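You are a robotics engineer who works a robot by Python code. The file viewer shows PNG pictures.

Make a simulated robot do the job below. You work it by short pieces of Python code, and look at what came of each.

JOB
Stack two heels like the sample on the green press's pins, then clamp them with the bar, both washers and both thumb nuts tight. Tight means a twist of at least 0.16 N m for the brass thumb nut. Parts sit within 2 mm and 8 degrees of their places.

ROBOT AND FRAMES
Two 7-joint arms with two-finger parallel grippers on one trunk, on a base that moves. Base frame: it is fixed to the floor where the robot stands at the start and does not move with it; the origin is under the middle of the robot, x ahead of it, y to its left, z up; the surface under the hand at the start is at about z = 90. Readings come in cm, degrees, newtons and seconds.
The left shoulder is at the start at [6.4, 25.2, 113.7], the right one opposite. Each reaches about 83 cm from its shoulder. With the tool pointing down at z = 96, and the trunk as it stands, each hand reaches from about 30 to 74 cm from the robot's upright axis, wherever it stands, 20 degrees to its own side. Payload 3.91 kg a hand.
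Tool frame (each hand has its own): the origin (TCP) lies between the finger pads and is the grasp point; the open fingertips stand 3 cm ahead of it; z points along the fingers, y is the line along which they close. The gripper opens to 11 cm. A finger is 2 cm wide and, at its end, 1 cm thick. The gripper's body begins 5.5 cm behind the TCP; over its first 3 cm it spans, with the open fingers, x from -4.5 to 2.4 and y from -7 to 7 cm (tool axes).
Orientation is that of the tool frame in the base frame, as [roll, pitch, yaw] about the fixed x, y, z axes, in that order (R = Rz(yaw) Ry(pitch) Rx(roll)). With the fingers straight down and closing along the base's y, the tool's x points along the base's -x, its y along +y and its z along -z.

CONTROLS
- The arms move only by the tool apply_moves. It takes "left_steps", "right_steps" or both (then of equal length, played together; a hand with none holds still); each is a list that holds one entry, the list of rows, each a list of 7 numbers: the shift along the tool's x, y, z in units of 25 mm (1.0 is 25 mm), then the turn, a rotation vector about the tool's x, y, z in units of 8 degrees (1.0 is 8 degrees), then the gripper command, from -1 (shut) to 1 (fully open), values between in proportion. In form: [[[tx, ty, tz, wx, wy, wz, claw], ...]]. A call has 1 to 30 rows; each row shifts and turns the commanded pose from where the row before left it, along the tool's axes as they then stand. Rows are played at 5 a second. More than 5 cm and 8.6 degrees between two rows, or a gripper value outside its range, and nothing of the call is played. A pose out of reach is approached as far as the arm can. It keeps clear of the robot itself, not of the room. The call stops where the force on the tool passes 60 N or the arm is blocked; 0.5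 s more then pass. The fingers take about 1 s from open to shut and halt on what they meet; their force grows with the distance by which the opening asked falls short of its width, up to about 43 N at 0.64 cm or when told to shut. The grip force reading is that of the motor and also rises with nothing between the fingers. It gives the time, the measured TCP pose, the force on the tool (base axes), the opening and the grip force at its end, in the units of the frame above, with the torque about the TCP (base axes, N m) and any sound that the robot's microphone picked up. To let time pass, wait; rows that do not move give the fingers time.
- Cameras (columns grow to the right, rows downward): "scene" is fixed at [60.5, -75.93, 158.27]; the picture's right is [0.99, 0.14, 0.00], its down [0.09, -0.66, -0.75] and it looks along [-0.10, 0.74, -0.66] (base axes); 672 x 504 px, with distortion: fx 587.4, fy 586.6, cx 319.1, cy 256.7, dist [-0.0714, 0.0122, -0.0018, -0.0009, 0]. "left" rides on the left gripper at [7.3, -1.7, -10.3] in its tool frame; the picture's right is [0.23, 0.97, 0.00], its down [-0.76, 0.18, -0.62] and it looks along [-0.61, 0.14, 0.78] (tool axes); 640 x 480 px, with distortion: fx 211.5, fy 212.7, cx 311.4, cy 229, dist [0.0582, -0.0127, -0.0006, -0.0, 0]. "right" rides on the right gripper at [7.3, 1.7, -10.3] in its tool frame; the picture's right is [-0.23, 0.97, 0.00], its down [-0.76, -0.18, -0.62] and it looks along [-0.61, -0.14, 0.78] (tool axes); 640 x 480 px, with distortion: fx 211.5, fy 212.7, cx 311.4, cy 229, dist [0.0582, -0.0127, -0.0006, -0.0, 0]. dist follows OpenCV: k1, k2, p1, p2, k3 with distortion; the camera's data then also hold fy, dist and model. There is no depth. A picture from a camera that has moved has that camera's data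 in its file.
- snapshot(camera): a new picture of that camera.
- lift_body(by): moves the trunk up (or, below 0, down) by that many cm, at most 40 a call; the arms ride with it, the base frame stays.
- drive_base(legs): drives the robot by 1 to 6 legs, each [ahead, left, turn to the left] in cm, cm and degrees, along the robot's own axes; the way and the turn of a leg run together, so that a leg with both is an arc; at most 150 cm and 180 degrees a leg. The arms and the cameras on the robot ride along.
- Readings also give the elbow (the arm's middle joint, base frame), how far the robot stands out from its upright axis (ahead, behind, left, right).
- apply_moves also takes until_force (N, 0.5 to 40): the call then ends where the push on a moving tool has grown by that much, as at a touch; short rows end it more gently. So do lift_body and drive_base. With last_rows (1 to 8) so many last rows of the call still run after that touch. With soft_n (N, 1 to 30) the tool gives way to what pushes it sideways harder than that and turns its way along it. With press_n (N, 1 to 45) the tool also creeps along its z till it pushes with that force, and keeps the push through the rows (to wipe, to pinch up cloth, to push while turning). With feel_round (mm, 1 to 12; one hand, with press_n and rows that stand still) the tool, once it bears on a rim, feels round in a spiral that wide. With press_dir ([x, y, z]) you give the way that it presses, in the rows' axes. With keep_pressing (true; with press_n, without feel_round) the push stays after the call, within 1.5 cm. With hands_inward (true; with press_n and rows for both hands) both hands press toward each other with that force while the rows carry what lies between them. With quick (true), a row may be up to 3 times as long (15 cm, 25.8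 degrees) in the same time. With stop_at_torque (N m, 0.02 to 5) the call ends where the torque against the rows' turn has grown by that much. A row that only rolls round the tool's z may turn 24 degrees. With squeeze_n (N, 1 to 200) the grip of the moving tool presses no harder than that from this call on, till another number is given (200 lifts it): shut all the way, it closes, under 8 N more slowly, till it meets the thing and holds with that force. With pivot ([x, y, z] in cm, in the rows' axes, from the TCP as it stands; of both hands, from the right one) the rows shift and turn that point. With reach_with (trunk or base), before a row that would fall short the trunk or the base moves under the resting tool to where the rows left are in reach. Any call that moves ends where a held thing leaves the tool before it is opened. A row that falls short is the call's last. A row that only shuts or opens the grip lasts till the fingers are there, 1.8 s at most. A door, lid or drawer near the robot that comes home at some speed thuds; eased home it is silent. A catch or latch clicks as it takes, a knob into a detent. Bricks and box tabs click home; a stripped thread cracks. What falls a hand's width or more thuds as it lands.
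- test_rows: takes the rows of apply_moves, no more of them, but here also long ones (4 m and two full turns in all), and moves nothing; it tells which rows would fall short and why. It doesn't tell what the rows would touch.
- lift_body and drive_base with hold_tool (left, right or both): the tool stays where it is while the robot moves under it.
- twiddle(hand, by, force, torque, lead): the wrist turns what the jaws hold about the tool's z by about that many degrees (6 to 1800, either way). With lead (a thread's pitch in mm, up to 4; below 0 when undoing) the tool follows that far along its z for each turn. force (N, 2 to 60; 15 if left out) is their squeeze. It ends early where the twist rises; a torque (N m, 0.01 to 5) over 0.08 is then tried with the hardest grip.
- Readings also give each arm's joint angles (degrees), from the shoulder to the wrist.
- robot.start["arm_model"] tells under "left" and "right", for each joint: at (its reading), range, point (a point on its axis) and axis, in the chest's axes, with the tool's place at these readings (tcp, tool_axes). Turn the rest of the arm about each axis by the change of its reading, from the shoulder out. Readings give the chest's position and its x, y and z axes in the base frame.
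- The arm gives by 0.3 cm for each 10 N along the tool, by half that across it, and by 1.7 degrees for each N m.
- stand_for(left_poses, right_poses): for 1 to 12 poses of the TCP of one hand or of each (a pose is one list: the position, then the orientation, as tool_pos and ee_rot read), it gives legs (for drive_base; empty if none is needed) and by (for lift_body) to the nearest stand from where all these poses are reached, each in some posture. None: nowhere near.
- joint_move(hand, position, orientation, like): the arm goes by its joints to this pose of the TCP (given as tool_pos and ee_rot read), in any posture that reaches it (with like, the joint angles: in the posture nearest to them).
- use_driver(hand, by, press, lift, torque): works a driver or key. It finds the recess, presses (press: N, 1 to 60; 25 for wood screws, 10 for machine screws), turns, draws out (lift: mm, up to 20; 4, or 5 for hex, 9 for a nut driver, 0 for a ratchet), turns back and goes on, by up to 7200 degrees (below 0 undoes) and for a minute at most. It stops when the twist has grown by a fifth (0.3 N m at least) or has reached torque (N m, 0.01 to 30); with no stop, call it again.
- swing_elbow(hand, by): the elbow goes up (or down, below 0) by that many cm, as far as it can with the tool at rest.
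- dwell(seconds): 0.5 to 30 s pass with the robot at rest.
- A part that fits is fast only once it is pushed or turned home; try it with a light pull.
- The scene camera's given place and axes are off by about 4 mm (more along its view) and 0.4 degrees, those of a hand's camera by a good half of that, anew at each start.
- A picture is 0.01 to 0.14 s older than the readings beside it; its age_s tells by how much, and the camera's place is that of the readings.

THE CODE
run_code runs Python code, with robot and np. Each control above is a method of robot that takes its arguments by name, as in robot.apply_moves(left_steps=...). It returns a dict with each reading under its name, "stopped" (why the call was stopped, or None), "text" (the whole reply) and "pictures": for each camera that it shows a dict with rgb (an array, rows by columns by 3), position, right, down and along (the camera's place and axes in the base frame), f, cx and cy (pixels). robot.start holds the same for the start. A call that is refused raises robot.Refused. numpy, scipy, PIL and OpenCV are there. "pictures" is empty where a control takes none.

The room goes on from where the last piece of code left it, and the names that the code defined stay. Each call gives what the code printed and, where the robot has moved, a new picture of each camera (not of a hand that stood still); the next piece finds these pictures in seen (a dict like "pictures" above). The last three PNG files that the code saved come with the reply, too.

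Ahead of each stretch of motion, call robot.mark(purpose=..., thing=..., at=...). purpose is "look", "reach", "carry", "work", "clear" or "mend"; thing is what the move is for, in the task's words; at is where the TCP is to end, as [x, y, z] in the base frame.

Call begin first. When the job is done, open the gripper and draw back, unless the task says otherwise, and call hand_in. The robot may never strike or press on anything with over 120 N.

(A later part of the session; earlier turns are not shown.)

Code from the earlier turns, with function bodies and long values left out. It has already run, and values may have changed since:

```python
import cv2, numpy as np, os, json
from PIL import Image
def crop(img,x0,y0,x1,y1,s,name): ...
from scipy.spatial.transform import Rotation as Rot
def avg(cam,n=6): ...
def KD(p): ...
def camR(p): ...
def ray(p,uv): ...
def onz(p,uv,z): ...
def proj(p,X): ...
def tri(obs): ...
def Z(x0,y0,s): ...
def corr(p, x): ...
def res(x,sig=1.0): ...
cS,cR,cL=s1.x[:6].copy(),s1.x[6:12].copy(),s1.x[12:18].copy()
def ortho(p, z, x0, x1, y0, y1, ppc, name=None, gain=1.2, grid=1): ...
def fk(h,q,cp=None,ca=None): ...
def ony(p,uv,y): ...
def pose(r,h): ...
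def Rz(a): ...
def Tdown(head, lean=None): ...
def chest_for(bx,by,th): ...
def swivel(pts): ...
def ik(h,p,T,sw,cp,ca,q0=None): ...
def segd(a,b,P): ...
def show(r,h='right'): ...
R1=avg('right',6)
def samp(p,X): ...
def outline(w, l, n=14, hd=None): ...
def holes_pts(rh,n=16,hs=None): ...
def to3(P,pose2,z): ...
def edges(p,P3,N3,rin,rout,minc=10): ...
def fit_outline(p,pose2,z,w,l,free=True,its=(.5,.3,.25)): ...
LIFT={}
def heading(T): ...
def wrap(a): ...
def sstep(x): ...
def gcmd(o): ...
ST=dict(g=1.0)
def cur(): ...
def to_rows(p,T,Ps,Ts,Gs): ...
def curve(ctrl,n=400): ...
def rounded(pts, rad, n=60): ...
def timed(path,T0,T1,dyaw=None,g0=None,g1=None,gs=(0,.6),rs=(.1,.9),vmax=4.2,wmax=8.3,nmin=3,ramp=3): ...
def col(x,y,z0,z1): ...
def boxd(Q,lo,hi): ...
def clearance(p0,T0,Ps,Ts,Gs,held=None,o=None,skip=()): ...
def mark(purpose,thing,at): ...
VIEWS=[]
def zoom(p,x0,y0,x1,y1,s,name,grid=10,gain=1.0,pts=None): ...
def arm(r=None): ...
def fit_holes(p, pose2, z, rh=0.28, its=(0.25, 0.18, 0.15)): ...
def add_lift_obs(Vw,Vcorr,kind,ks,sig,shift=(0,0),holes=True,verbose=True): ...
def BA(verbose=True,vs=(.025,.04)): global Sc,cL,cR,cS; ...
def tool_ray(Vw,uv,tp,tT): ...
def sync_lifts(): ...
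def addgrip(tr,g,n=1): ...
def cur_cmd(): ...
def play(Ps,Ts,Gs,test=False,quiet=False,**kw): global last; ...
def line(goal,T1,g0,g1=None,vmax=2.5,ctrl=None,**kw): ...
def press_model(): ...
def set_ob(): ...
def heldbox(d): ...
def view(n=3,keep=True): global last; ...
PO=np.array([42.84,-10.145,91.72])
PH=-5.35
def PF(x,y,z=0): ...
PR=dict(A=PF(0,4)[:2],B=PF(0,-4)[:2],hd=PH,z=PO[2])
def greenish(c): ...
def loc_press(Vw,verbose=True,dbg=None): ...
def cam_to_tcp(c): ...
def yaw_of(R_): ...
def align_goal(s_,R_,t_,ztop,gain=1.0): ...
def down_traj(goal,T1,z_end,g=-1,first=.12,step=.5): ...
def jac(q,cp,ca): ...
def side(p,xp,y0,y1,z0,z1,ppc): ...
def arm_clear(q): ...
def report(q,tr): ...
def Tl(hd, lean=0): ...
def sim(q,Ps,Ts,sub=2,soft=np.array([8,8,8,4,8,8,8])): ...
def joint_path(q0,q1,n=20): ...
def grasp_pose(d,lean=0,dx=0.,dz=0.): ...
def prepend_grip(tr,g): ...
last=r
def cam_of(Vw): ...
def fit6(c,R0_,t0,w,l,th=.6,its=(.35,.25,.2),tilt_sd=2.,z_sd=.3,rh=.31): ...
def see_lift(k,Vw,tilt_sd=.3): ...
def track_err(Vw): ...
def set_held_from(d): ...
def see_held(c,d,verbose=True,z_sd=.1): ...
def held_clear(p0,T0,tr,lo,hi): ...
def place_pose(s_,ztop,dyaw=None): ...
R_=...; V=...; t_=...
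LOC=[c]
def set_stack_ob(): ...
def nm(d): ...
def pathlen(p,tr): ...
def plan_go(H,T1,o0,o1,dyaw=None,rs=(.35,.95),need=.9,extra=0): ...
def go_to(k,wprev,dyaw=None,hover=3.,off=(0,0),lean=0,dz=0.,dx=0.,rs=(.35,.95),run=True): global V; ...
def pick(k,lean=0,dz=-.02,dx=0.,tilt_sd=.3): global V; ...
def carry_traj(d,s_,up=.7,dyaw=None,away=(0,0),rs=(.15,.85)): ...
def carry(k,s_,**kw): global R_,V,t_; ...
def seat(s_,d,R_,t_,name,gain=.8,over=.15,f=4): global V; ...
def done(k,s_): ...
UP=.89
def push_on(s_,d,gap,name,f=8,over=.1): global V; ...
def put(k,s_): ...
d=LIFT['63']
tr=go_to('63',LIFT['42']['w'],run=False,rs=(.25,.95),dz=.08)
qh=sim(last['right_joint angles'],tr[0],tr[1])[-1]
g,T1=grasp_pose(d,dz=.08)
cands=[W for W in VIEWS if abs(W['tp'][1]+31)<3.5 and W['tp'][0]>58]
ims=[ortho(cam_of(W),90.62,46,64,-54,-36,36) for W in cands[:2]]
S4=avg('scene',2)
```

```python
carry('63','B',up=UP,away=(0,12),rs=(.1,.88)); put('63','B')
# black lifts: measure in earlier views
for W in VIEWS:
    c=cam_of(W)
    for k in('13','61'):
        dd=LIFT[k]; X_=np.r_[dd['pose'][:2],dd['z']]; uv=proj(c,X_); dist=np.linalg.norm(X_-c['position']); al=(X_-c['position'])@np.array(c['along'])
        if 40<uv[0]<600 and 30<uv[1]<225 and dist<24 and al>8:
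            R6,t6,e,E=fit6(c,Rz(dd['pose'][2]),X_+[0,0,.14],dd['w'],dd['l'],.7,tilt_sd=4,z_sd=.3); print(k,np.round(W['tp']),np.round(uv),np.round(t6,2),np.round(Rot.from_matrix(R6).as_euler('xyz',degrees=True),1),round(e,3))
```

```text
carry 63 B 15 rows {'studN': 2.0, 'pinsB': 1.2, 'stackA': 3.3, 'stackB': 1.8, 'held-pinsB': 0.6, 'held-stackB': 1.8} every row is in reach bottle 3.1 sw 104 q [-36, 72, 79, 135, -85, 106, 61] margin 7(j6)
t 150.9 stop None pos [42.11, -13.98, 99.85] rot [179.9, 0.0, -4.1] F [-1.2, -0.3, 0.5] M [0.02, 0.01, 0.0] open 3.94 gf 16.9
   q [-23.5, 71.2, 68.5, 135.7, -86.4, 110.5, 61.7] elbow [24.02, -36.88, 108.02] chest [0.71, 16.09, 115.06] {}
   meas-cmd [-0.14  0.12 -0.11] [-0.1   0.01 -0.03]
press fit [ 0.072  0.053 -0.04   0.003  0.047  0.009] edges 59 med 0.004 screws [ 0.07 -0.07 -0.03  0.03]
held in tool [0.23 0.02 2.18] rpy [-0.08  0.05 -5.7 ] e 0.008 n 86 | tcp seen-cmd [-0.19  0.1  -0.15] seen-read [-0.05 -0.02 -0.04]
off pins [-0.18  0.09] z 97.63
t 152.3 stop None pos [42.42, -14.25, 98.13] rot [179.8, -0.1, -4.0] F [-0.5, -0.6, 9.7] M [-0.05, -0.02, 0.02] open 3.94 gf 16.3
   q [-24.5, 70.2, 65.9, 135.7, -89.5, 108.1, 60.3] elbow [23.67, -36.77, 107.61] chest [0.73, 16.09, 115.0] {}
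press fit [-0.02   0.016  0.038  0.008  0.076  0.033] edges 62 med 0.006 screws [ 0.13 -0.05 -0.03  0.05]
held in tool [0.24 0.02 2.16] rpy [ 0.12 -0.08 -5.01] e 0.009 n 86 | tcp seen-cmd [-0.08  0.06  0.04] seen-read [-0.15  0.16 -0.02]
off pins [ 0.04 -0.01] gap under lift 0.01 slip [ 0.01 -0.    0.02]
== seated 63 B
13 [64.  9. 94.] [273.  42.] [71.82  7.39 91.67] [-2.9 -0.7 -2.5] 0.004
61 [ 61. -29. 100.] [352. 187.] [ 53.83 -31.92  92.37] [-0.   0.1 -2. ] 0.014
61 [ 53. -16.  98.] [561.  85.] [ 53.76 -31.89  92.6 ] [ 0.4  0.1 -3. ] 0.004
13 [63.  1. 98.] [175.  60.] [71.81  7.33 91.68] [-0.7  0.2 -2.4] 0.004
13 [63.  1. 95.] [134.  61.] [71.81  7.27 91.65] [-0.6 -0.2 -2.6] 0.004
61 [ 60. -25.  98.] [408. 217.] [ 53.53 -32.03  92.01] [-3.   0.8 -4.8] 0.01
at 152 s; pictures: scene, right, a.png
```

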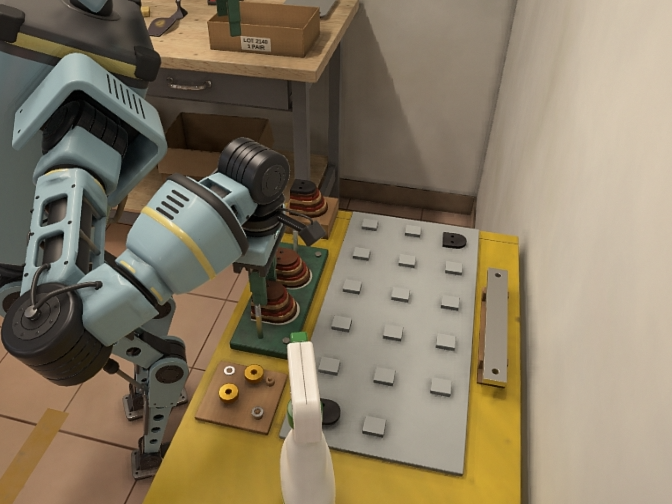

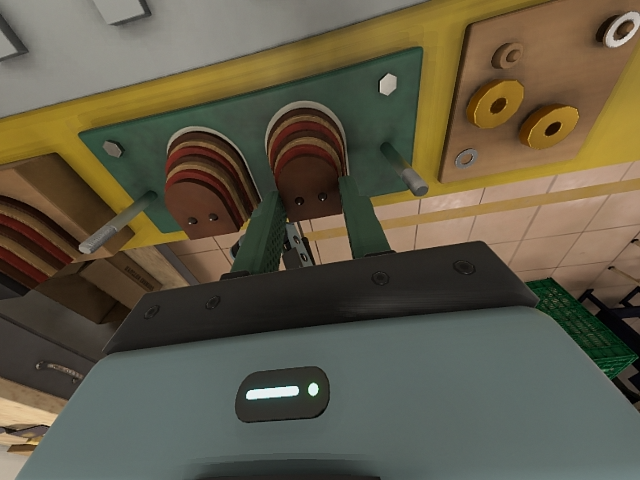

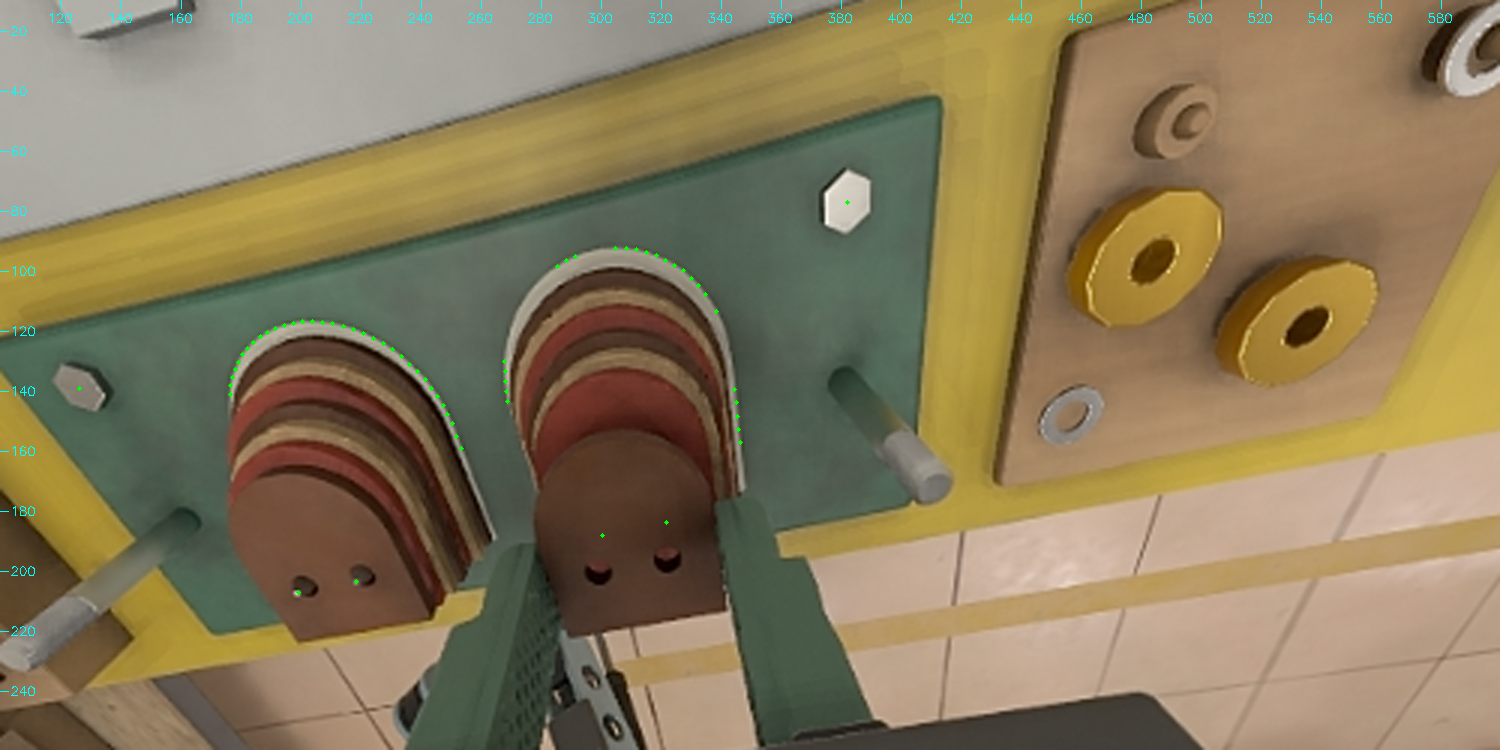

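```python
for k in('13','61'): LIFT[k]['t']=.6; LIFT[k]['l']=4.22
LIFT['13']['z']=91.6; LIFT['13']['pose']=np.array([71.81,7.33,-2.5]); LIFT['61']['z']=92.37; LIFT['61']['pose']=np.array([53.8,-31.95,-2.6])
go_to('13',LIFT['63']['w'],dz=.06); pick('13',dz=.04,dx=-.15); carry('13','A',up=UP)
```

```text
go 13 12 rows top 100.7 {'studN': 1.5, 'pinsA': 2.4, 'pinsB': 0.9, 'wall': 2.6, 'stackA': 1.5, 'stackB': 0.4} every row is in reach bottle 12.0 sw 72 q [-50, 139, 66, 57, -73, 83, 43] margin 8(j2)
t 155.9 stop None pos [71.68, 7.2, 97.31] rot [-179.9, 0.2, -2.6] F [-0.6, 0.4, 0.2] M [0.01, 0.01, -0.01] open 5.06 gf 0.2
   q [-48.6, 139.7, 61.9, 57.0, -70.2, 81.6, 42.7] elbow [46.65, -10.52, 119.9] chest [0.67, 16.0, 115.1] {}
   meas-cmd [-0.13 -0.13 -0.15] [ 0.11  0.2  -0.1 ]
13 was [71.81  7.33 -2.5 ] 91.6 now [71.85  7.46 91.59] [-0.1   0.09 -2.65] e 0.005 n 86
t 158.1 stop None pos [71.75, 7.37, 93.82] rot [-179.9, 0.0, -2.7] F [0.6, -0.8, 0.4] M [0.01, 0.04, -0.03] open 3.6 gf 17.4
   q [-51.7, 140.2, 60.7, 56.8, -70.0, 77.5, 42.7] elbow [46.76, -10.36, 118.37] chest [0.66, 16.0, 115.11] {}
   meas-cmd [-0.04 -0.16 -0.12] [ 0.1  -0.   -0.05]
held in tool [0.1  0.   2.26] rpy [-0.43  0.56 -2.19] e 0.006 n 85 | tcp seen-cmd [-0.04 -0.15 -0.12] seen-read [0.   0.02 0.  ]
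carry 13 A 11 rows {'studF': 1.6, 'pinsA': 1.2, 'wall': 2.7, 'stackA': 1.3, 'stackB': 3.5, 'held-studF': 2.2, 'held-pinsA': 0.6, 'held-stackA': 1.2} every row is in reach bottle 12.3 sw 97 q [-20, 88, 58, 136, -83, 99, 78] margin 7(j2)
t 160.7 stop None pos [42.91, -6.31, 99.85] rot [179.7, 0.0, -5.8] F [-0.7, -0.6, 0.1] M [0.02, 0.0, 0.0] open 3.6 gf 17.2
   q [-19.2, 87.2, 57.2, 136.7, -83.0, 99.5, 78.7] elbow [31.14, -34.25, 113.73] chest [0.67, 16.0, 115.05] {}
   meas-cmd [-0.2  -0.16 -0.17] [-0.3   0.03  0.04]
press fit [ 0.083  0.01  -0.054  0.012  0.019  0.025] edges 75 med 0.006 screws [0.06 0.05]
held in tool [0.1  0.01 2.25] rpy [-0.73  0.33 -5.53] e 0.007 n 84 | tcp seen-cmd [-0.28 -0.05 -0.13] seen-read [-0.07  0.11  0.05]
off pins [-0.28 -0.06] z 97.64
at 161 s; pictures: scene, right, a.png
```

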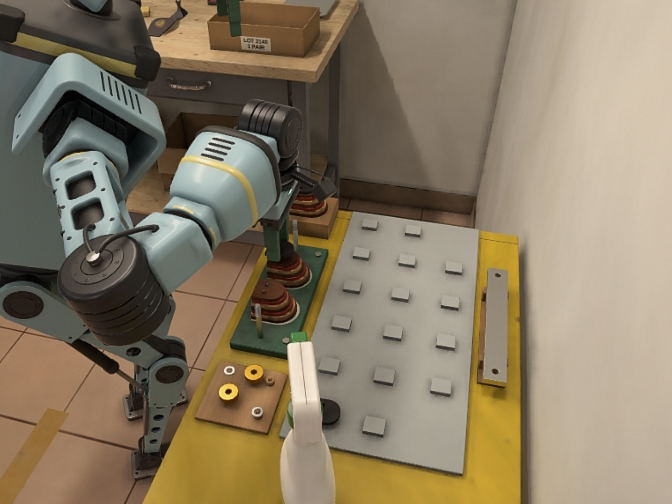

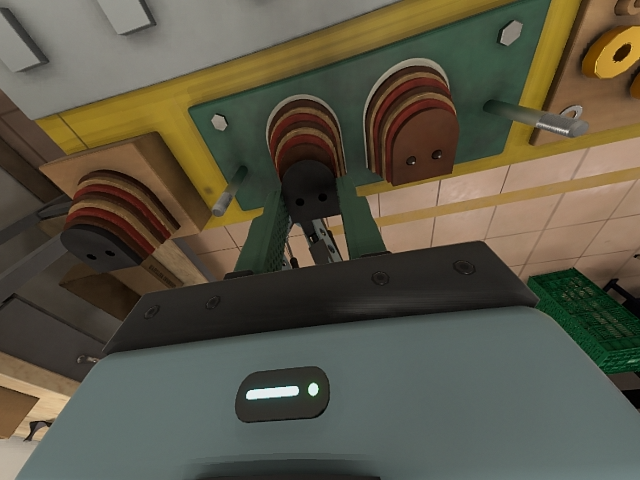

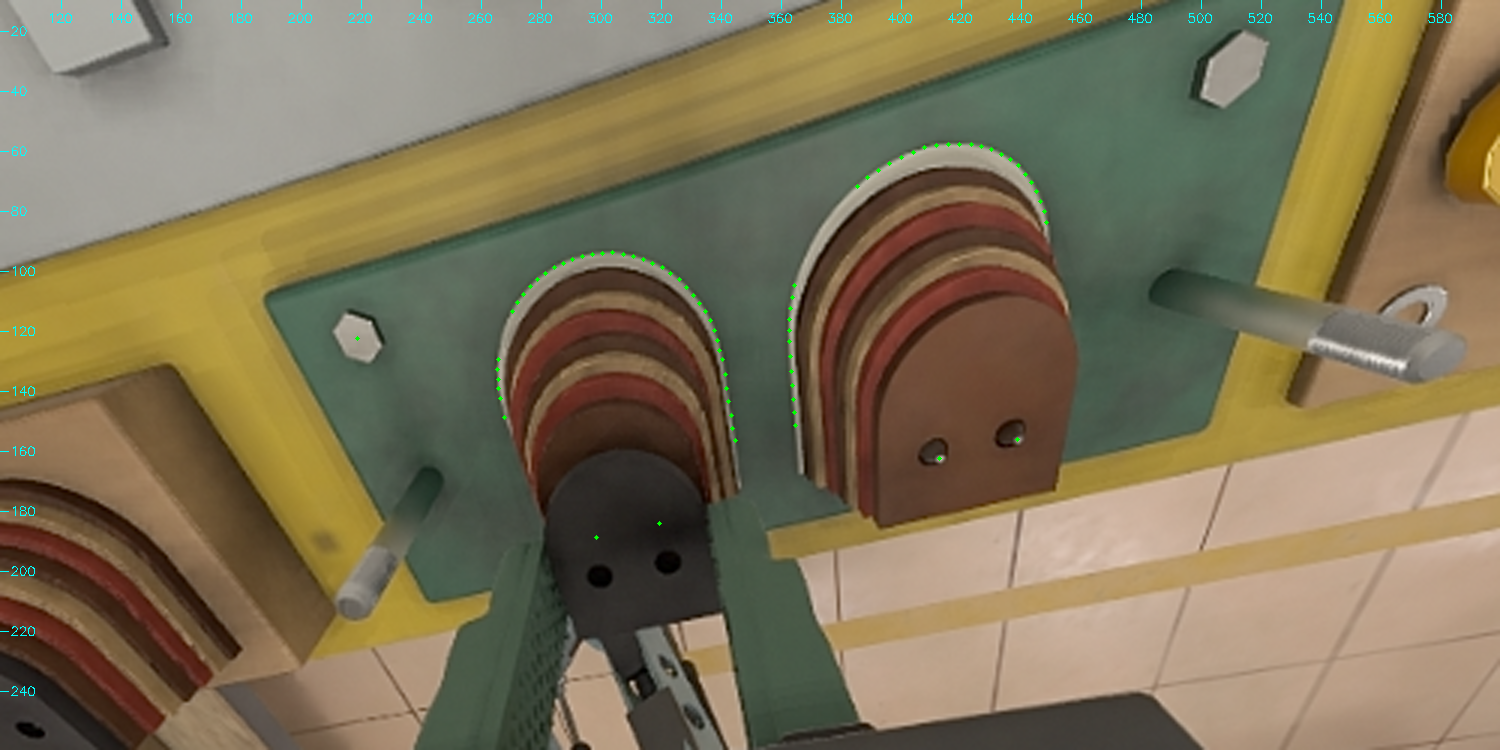

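```python
gap=seat('A',LIFT['13'],R_,t_,nm(LIFT['13']),gain=.7,f=8,over=.03)
c=LOC[-1]; zoom(V,250,120,380,240,10,'a.png',gain=1.8,pts=proj(c,np.r_[to3(outline(3.63,4.22)[0],np.r_[PR['A'],PH],PO[2]+4.8),to3(holes_pts(.31)[0],np.r_[PR['A'],PH],PO[2]+4.8)]))
for lean in(0,-10):
    tr=go_to('61',3.63,run=False,lean=lean,off=(0,1.5)); qh=sim(last['right_joint angles'],tr[0],tr[1])[-1]; g,T1=grasp_pose(LIFT['61'],lean)
    s_,qg=report(qh,(np.linspace(tr[0][-1],g,4),[T1]*4)); print('descent',s_,arm_clear(qg)[2])
```

```text
t 161.6 stop None pos [43.22, -6.24, 98.77] rot [179.7, -0.1, -5.8] F [0.8, 0.0, 6.9] M [0.0, -0.05, 0.01] open 3.6 gf 16.9
   q [-20.3, 87.0, 55.6, 136.5, -85.0, 97.8, 78.1] elbow [31.08, -34.35, 113.61] chest [0.64, 16.02, 115.06] {}
press fit [ 0.041 -0.061 -0.018 -0.026 -0.086  0.054] edges 72 med 0.006 screws [ 0.08 -0.09 -0.11 -0.  ]
held in tool [0.09 0.   2.26] rpy [-0.28  0.06 -5.85] e 0.009 n 82 | tcp seen-cmd [-0.21 -0.1  -0.06] seen-read [-0.12  0.03 -0.05]
off pins [-0.01 -0.07] gap under lift -0.06 slip [-0.01  0.   -0.01]
go 61 10 rows top 101.4 {'studN': 3.2, 'studF': 1.7, 'pinsA': 1.1, 'pinsB': 1.9, 'bottle': 3.2, 'stackA': 0.5, 'stackB': 2.1} every row is in reach bottle 3.5 sw 103 q [-39, 74, 78, 97, -95, 102, 21] margin 7(j6)
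descent bottle 2.6 sw 99 q [-41, 73, 74, 95, -96, 96, 18] margin 13(j6) [ 23.52534832 -37.27487607 110.60586217]
go 61 10 rows top 101.4 {'studN': 3.1, 'studF': 1.7, 'pinsA': 1.1, 'pinsB': 1.9, 'bottle': 3.2, 'stackA': 0.5, 'stackB': 2.1} every row is in reach bottle 5.0 sw 108 q [-33, 67, 76, 105, -101, 98, 22] margin 7(j6)
descent bottle 3.4 sw 105 q [-34, 65, 72, 103, -103, 92, 19] margin 17(j6) [ 20.21979326 -37.66356651 107.83021953]
at 162 s; pictures: scene, right, a.png
```

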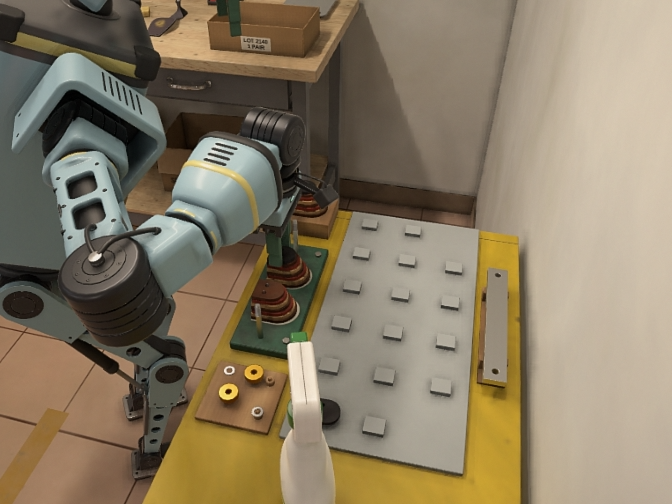

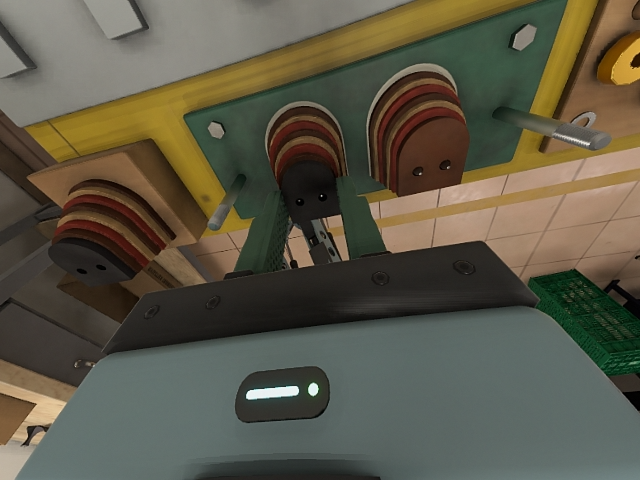

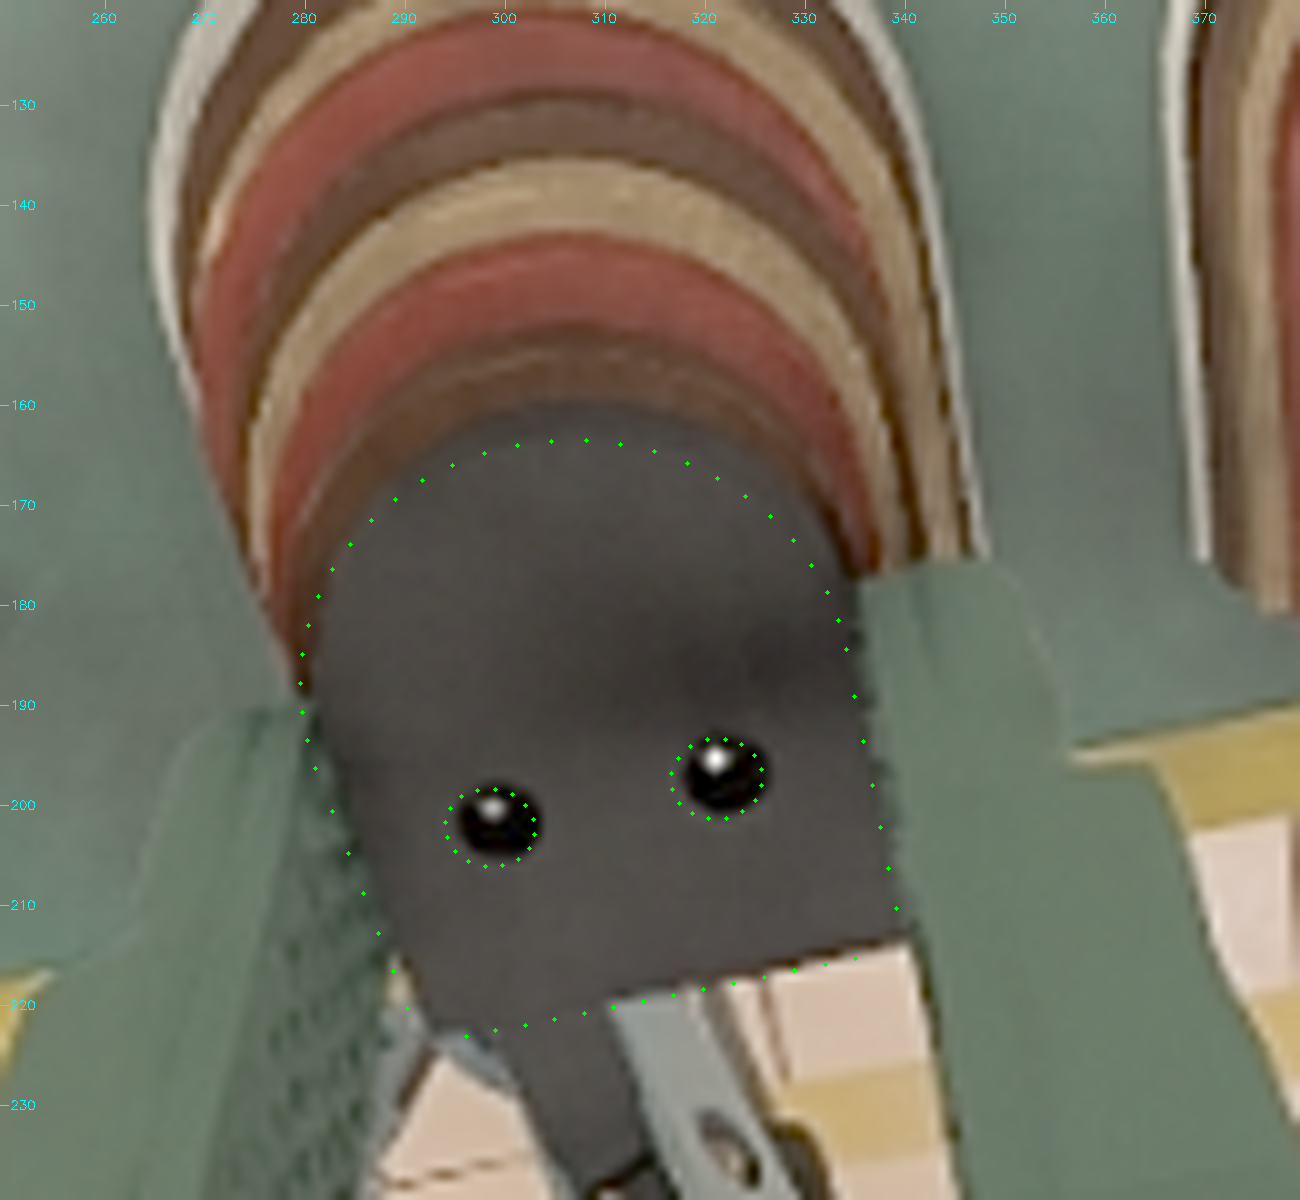

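```python
done('13','A'); LIFT['61']['w']=3.62
go_to('61',3.63,off=(0,1.5)); print(arm_clear(last['right_joint angles']))
R6,t6=see_lift('61',V,tilt_sd=3)
```

```text
== seated 13 A
go 61 10 rows top 101.4 {'studN': 3.2, 'studF': 1.7, 'pinsA': 1.1, 'pinsB': 1.9, 'bottle': 3.2, 'stackA': 0.4, 'stackB': 2.1} every row is in reach bottle 3.5 sw 103 q [-39, 74, 78, 97, -95, 102, 21] margin 7(j6)
t 164.9 stop None pos [53.77, -30.76, 98.04] rot [-179.7, -0.2, -2.9] F [1.0, -0.3, 0.5] M [0.0, -0.02, 0.02] open 4.7 gf 0.1
   q [-26.9, 72.4, 70.1, 96.6, -98.9, 106.0, 20.2] elbow [24.48, -36.73, 108.83] chest [0.75, 16.02, 114.94] {}
   meas-cmd [-0.03 -0.31 -0.13] [ 0.29 -0.21 -0.3 ]
(np.float64(3.485674137727891), np.float64(108.23251763403886), array([ 24.48190474, -36.77670958, 108.82533473]))
61 was [ 53.8  -31.95  -2.6 ] 92.37 now [ 53.73 -32.05  92.38] [ 0.13  0.49 -2.84] e 0.007 n 83
at 165 s; pictures: scene, right
```

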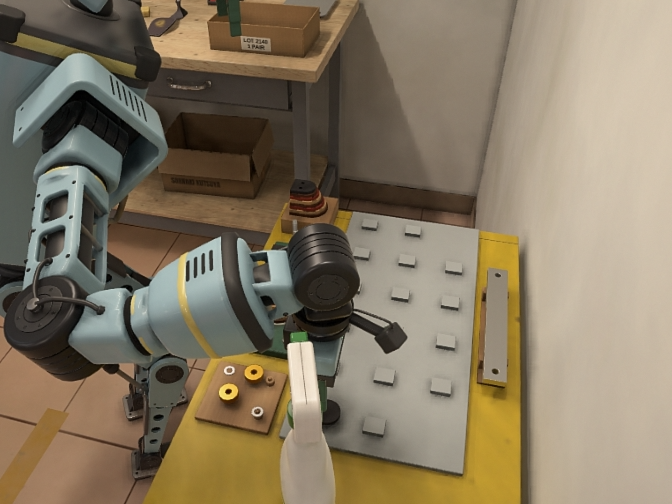

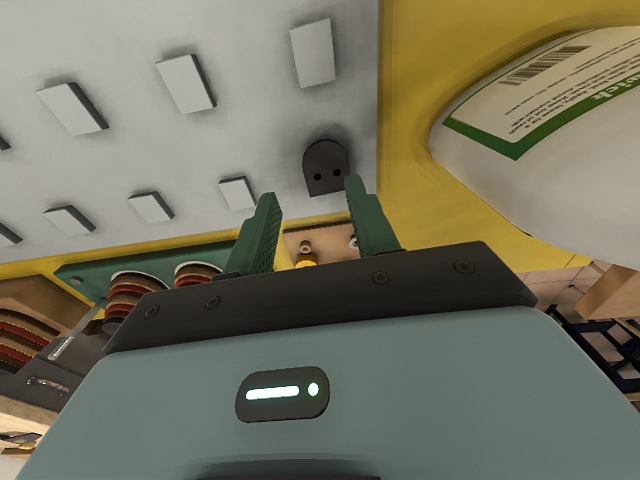

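```python
d=LIFT['61']; g,T1=grasp_pose(d,dx=-.15,dz=-.02); err=track_err(V); goal=g-err*.6; print(err)
tr=addgrip(line(goal,T1,ST['g'],vmax=1.5,ctrl=[goal+[0,0,3.2],goal+[0,0,2.5],goal+[0,0,1.5]],rs=(0,.6)),-1); print(np.round(tr[0]-goal,2))
mark('reach',nm(d),goal); r=play(*tr,squeeze_n=20); assert not r['stopped'] and abs(r['right_opening']-d['w'])<.15
set_held_from(d); V=view(); R_,t_,E=see_held(cam_of(V),d,z_sd=.12)
carry('61','B',up=UP,away=(0,7))
```

```text
[-0.13176859 -0.30041949 -0.19904634]
[[0.1  1.04 3.4 ]
 [0.04 0.4  3.01]
 [0.   0.04 1.95]
 [0.   0.   0.98]
 [0.   0.   0.33]
 [0.   0.   0.  ]
 [0.   0.   0.  ]]
t 167.6 stop None pos [53.39, -32.04, 94.54] rot [-179.8, -0.2, -2.9] F [-0.9, -0.2, 0.0] M [0.0, 0.01, 0.02] open 3.64 gf 17.3
   q [-27.7, 70.0, 66.3, 95.7, -100.7, 101.2, 17.8] elbow [23.2, -36.84, 107.85] chest [0.76, 16.02, 114.94] {}
   meas-cmd [-0.27 -0.18 -0.13] [ 0.19 -0.21 -0.06]
held in tool [ 0.4  -0.01  2.  ] rpy [-1.98  0.26 -3.  ] e 0.008 n 86 | tcp seen-cmd [-0.34 -0.12 -0.17] seen-read [-0.07  0.06 -0.04]
carry 61 B 9 rows {'studN': 1.0, 'pinsB': 1.0, 'bottle': 1.8, 'stackA': 3.4, 'stackB': 1.0, 'held-studN': 1.5, 'held-pinsB': 0.6, 'held-stackB': 1.2} every row is in reach bottle 2.9 sw 103 q [-38, 72, 80, 136, -85, 105, 62] margin 8(j6)
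t 169.9 stop None pos [41.84, -14.15, 99.59] rot [179.9, 0.1, -5.3] F [0.1, -0.7, 0.0] M [-0.02, -0.04, -0.04] open 3.64 gf 16.6
   q [-28.2, 70.8, 71.0, 136.4, -86.9, 108.4, 62.4] elbow [23.68, -36.99, 108.84] chest [0.6, 16.21, 115.11] {}
   meas-cmd [-0.22 -0.05 -0.17] [-0.09  0.11 -0.01]
press fit [-0.012 -0.011  0.054 -0.002  0.135 -0.001] edges 58 med 0.005 screws [ 0.16 -0.09 -0.03  0.03]
held in tool [ 0.43 -0.01  1.96] rpy [-3.45 -0.07 -4.55] e 0.008 n 86 | tcp seen-cmd [-0.33 -0.   -0.28] seen-read [-0.1   0.04 -0.11]
off pins [-0.3  -0.02] z 97.53
at 170 s; pictures: scene, right, a.png
```

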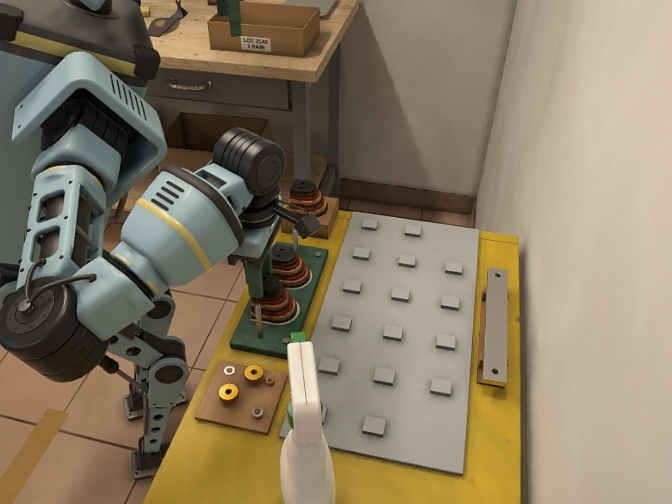

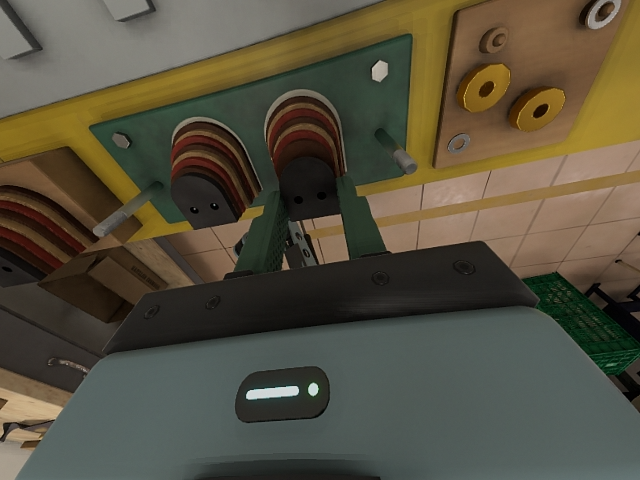

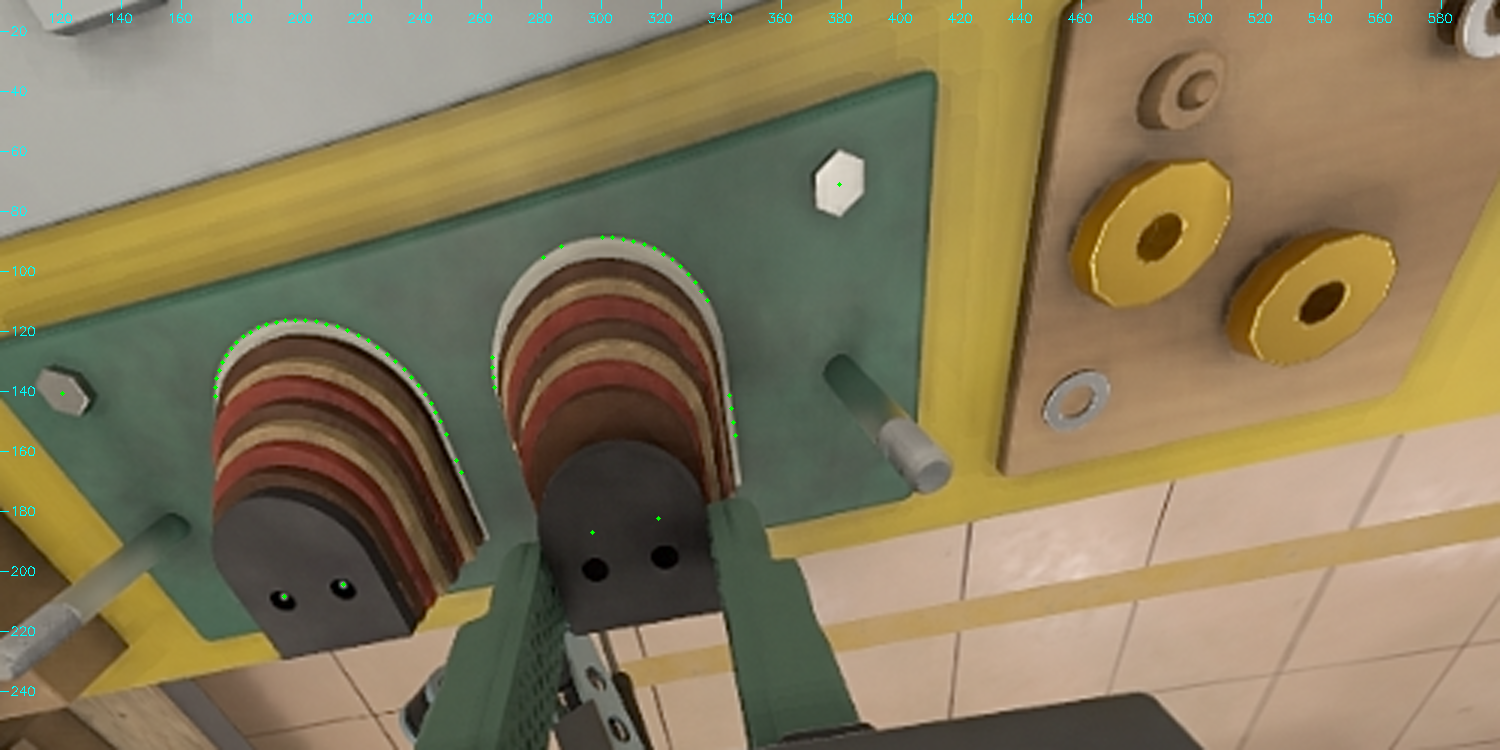

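```python
gap=seat('B',LIFT['61'],Rz(-5.1),t_,nm(LIFT['61']),gain=.72,f=7,over=-.02)
c=LOC[-1]; zoom(V,160,110,380,240,7,'a.png',gain=1.8,pts=proj(c,np.vstack([np.r_[to3(outline(3.63,4.22)[0],np.r_[PR[s_],PH],PO[2]+4.8),to3(holes_pts(.31)[0],np.r_[PR[s_],PH],PO[2]+4.8)] for s_ in 'AB'])))
R6,t6,e,E=fit6(c,Rz(PH),np.r_[PR['A'],PO[2]+4.8],3.62,4.22,.6,tilt_sd=1,z_sd=.1); print('A top',np.round(t6-np.r_[PR['A'],PO[2]],2),np.round(Rot.from_matrix(R6).as_euler('xyz',degrees=True),1),e)
```

```text
t 171.2 stop stopped in row 3 (right hand): the force on the tool changed by as much as was asked; the commanded pose now lies on the row's line, as far along as the tool got pos [42.24, -14.07, 98.78] rot [-179.9, 0.0, -5.4] F [-0.1, -0.5, 0.5] M [-0.02, 0.01, 0.0] open 3.64 gf 16.5
   q [-28.6, 70.8, 69.5, 135.7, -88.3, 107.0, 61.9] elbow [23.7, -37.01, 108.75] chest [0.58, 16.22, 115.11] {}
press fit [-0.035 -0.044  0.158  0.012  0.073  0.008] edges 56 med 0.005 screws [ 0.1  -0.07 -0.03  0.03]
held in tool [ 0.45 -0.    1.93] rpy [-3.8  -0.19 -4.6 ] e 0.01 n 86 | tcp seen-cmd [-0.1  -0.03 -0.02] seen-read [-0.06 -0.04 -0.05]
off pins [ 0.14 -0.02] gap under lift 0.26 slip [ 0.02 -0.    0.03]
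A top [ 0.02 -0.12  4.81] [-0.2  0.  -5.9] 0.00800676179467136
at 171 s; pictures: scene, right, a.png
```

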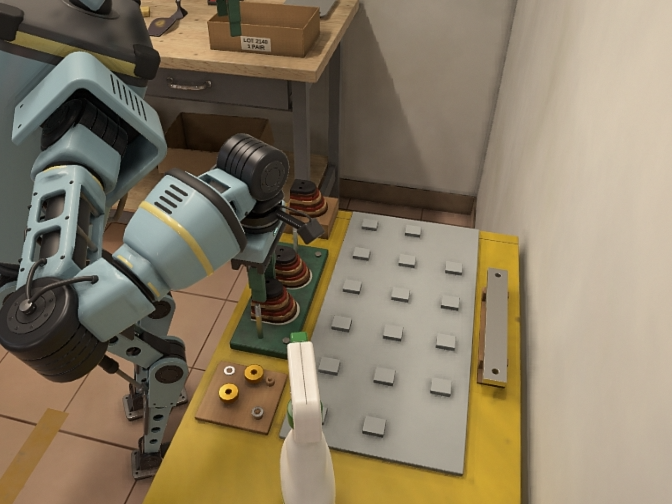

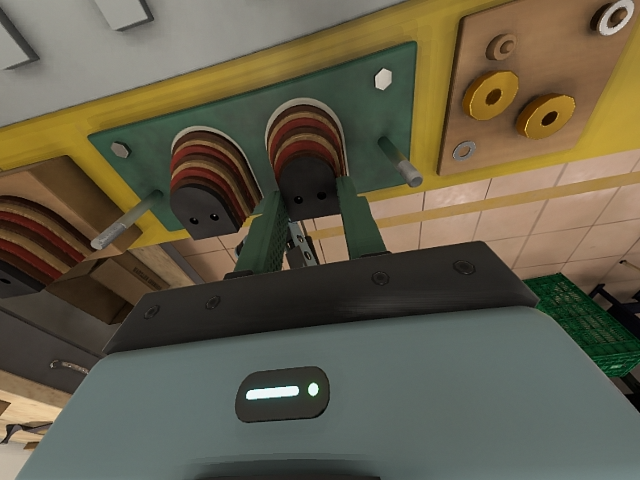

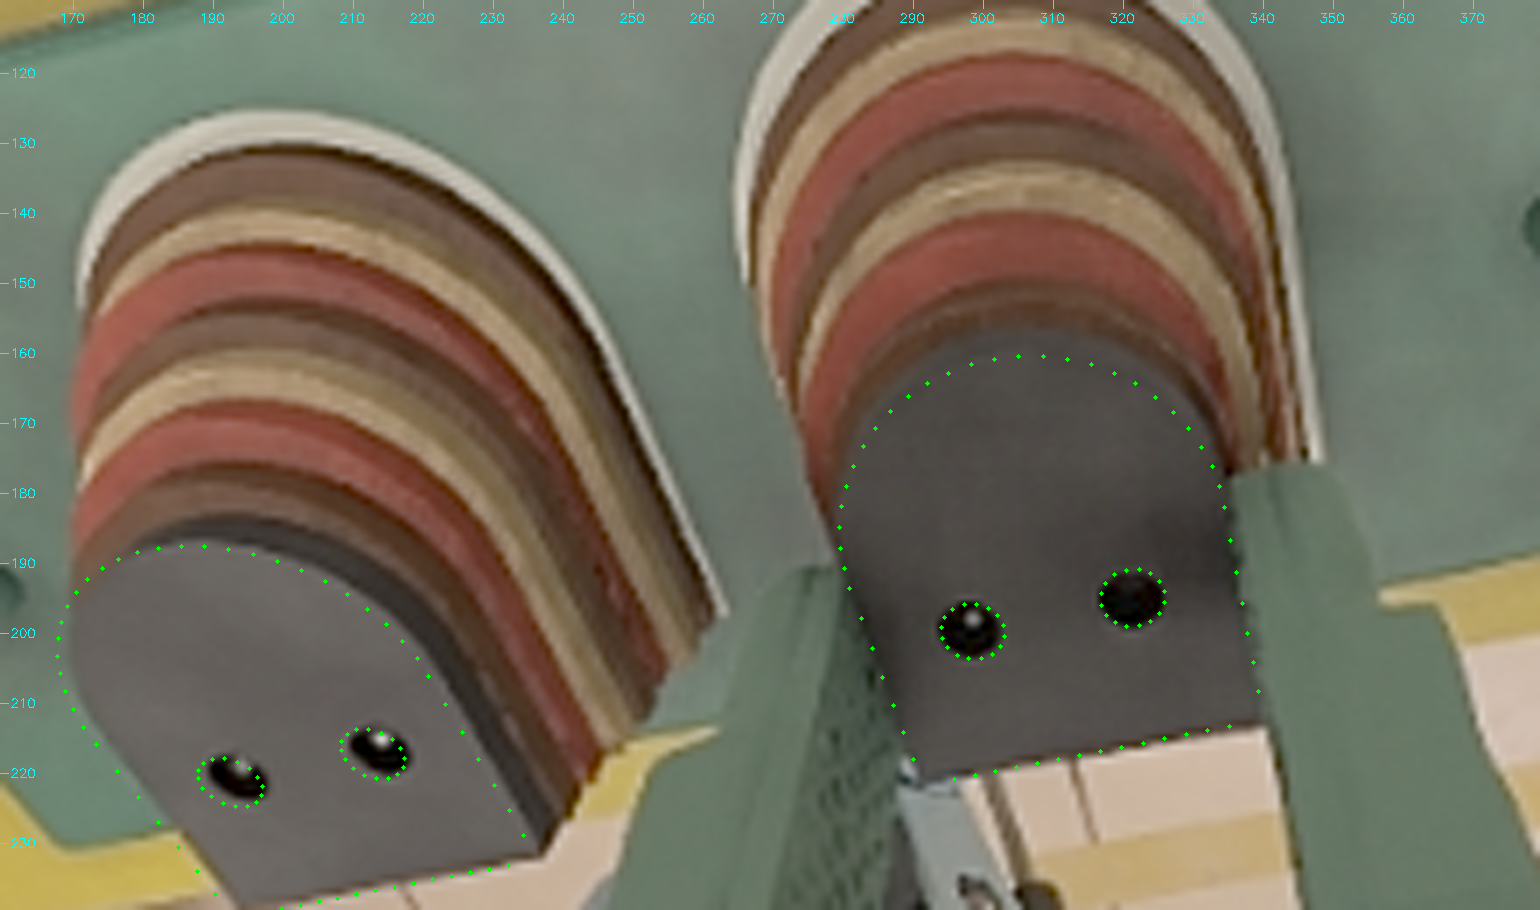

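```python
S5=avg('scene',6); Sc5=corr(S5,cS)
bz=Z(465,255,9)
for z in (93.3,93.6,93.9):
    h=onz(Sc5,[bz(296,181),bz(271,1048)],z); print(z,np.round(h,2),round(np.linalg.norm(h[0]-h[1]),2))
print('near hole',tri([(Sc5,bz(271,1048)),(corr(R1,cR),(0+(430+.5)/3-.5,60+(540+.5)/3-.5))]))
c0=cam_of(VIEWS[0]); zoom(VIEWS[0],0,30,230,200,6,'b.png',gain=1.5)
zoom(R1,120,205,260,265,10,'c.png',gain=1.3)
ortho(Sc5,93.6,71,84,-29,1,44,'a.png')
```

```text
93.3 [[ 78.78  -3.17  93.3 ]
 [ 76.91 -23.22  93.3 ]] 20.14
93.6 [[ 78.7   -3.5   93.6 ]
 [ 76.83 -23.46  93.6 ]] 20.04
93.9 [[ 78.61  -3.84  93.9 ]
 [ 76.75 -23.7   93.9 ]] 19.95
near hole (array([ 76.85736764, -23.36778639,  93.48276007]), [array([-0.,  0.]), array([0., 0.])])
at 171 s; pictures: b.png, c.png, a.png
```

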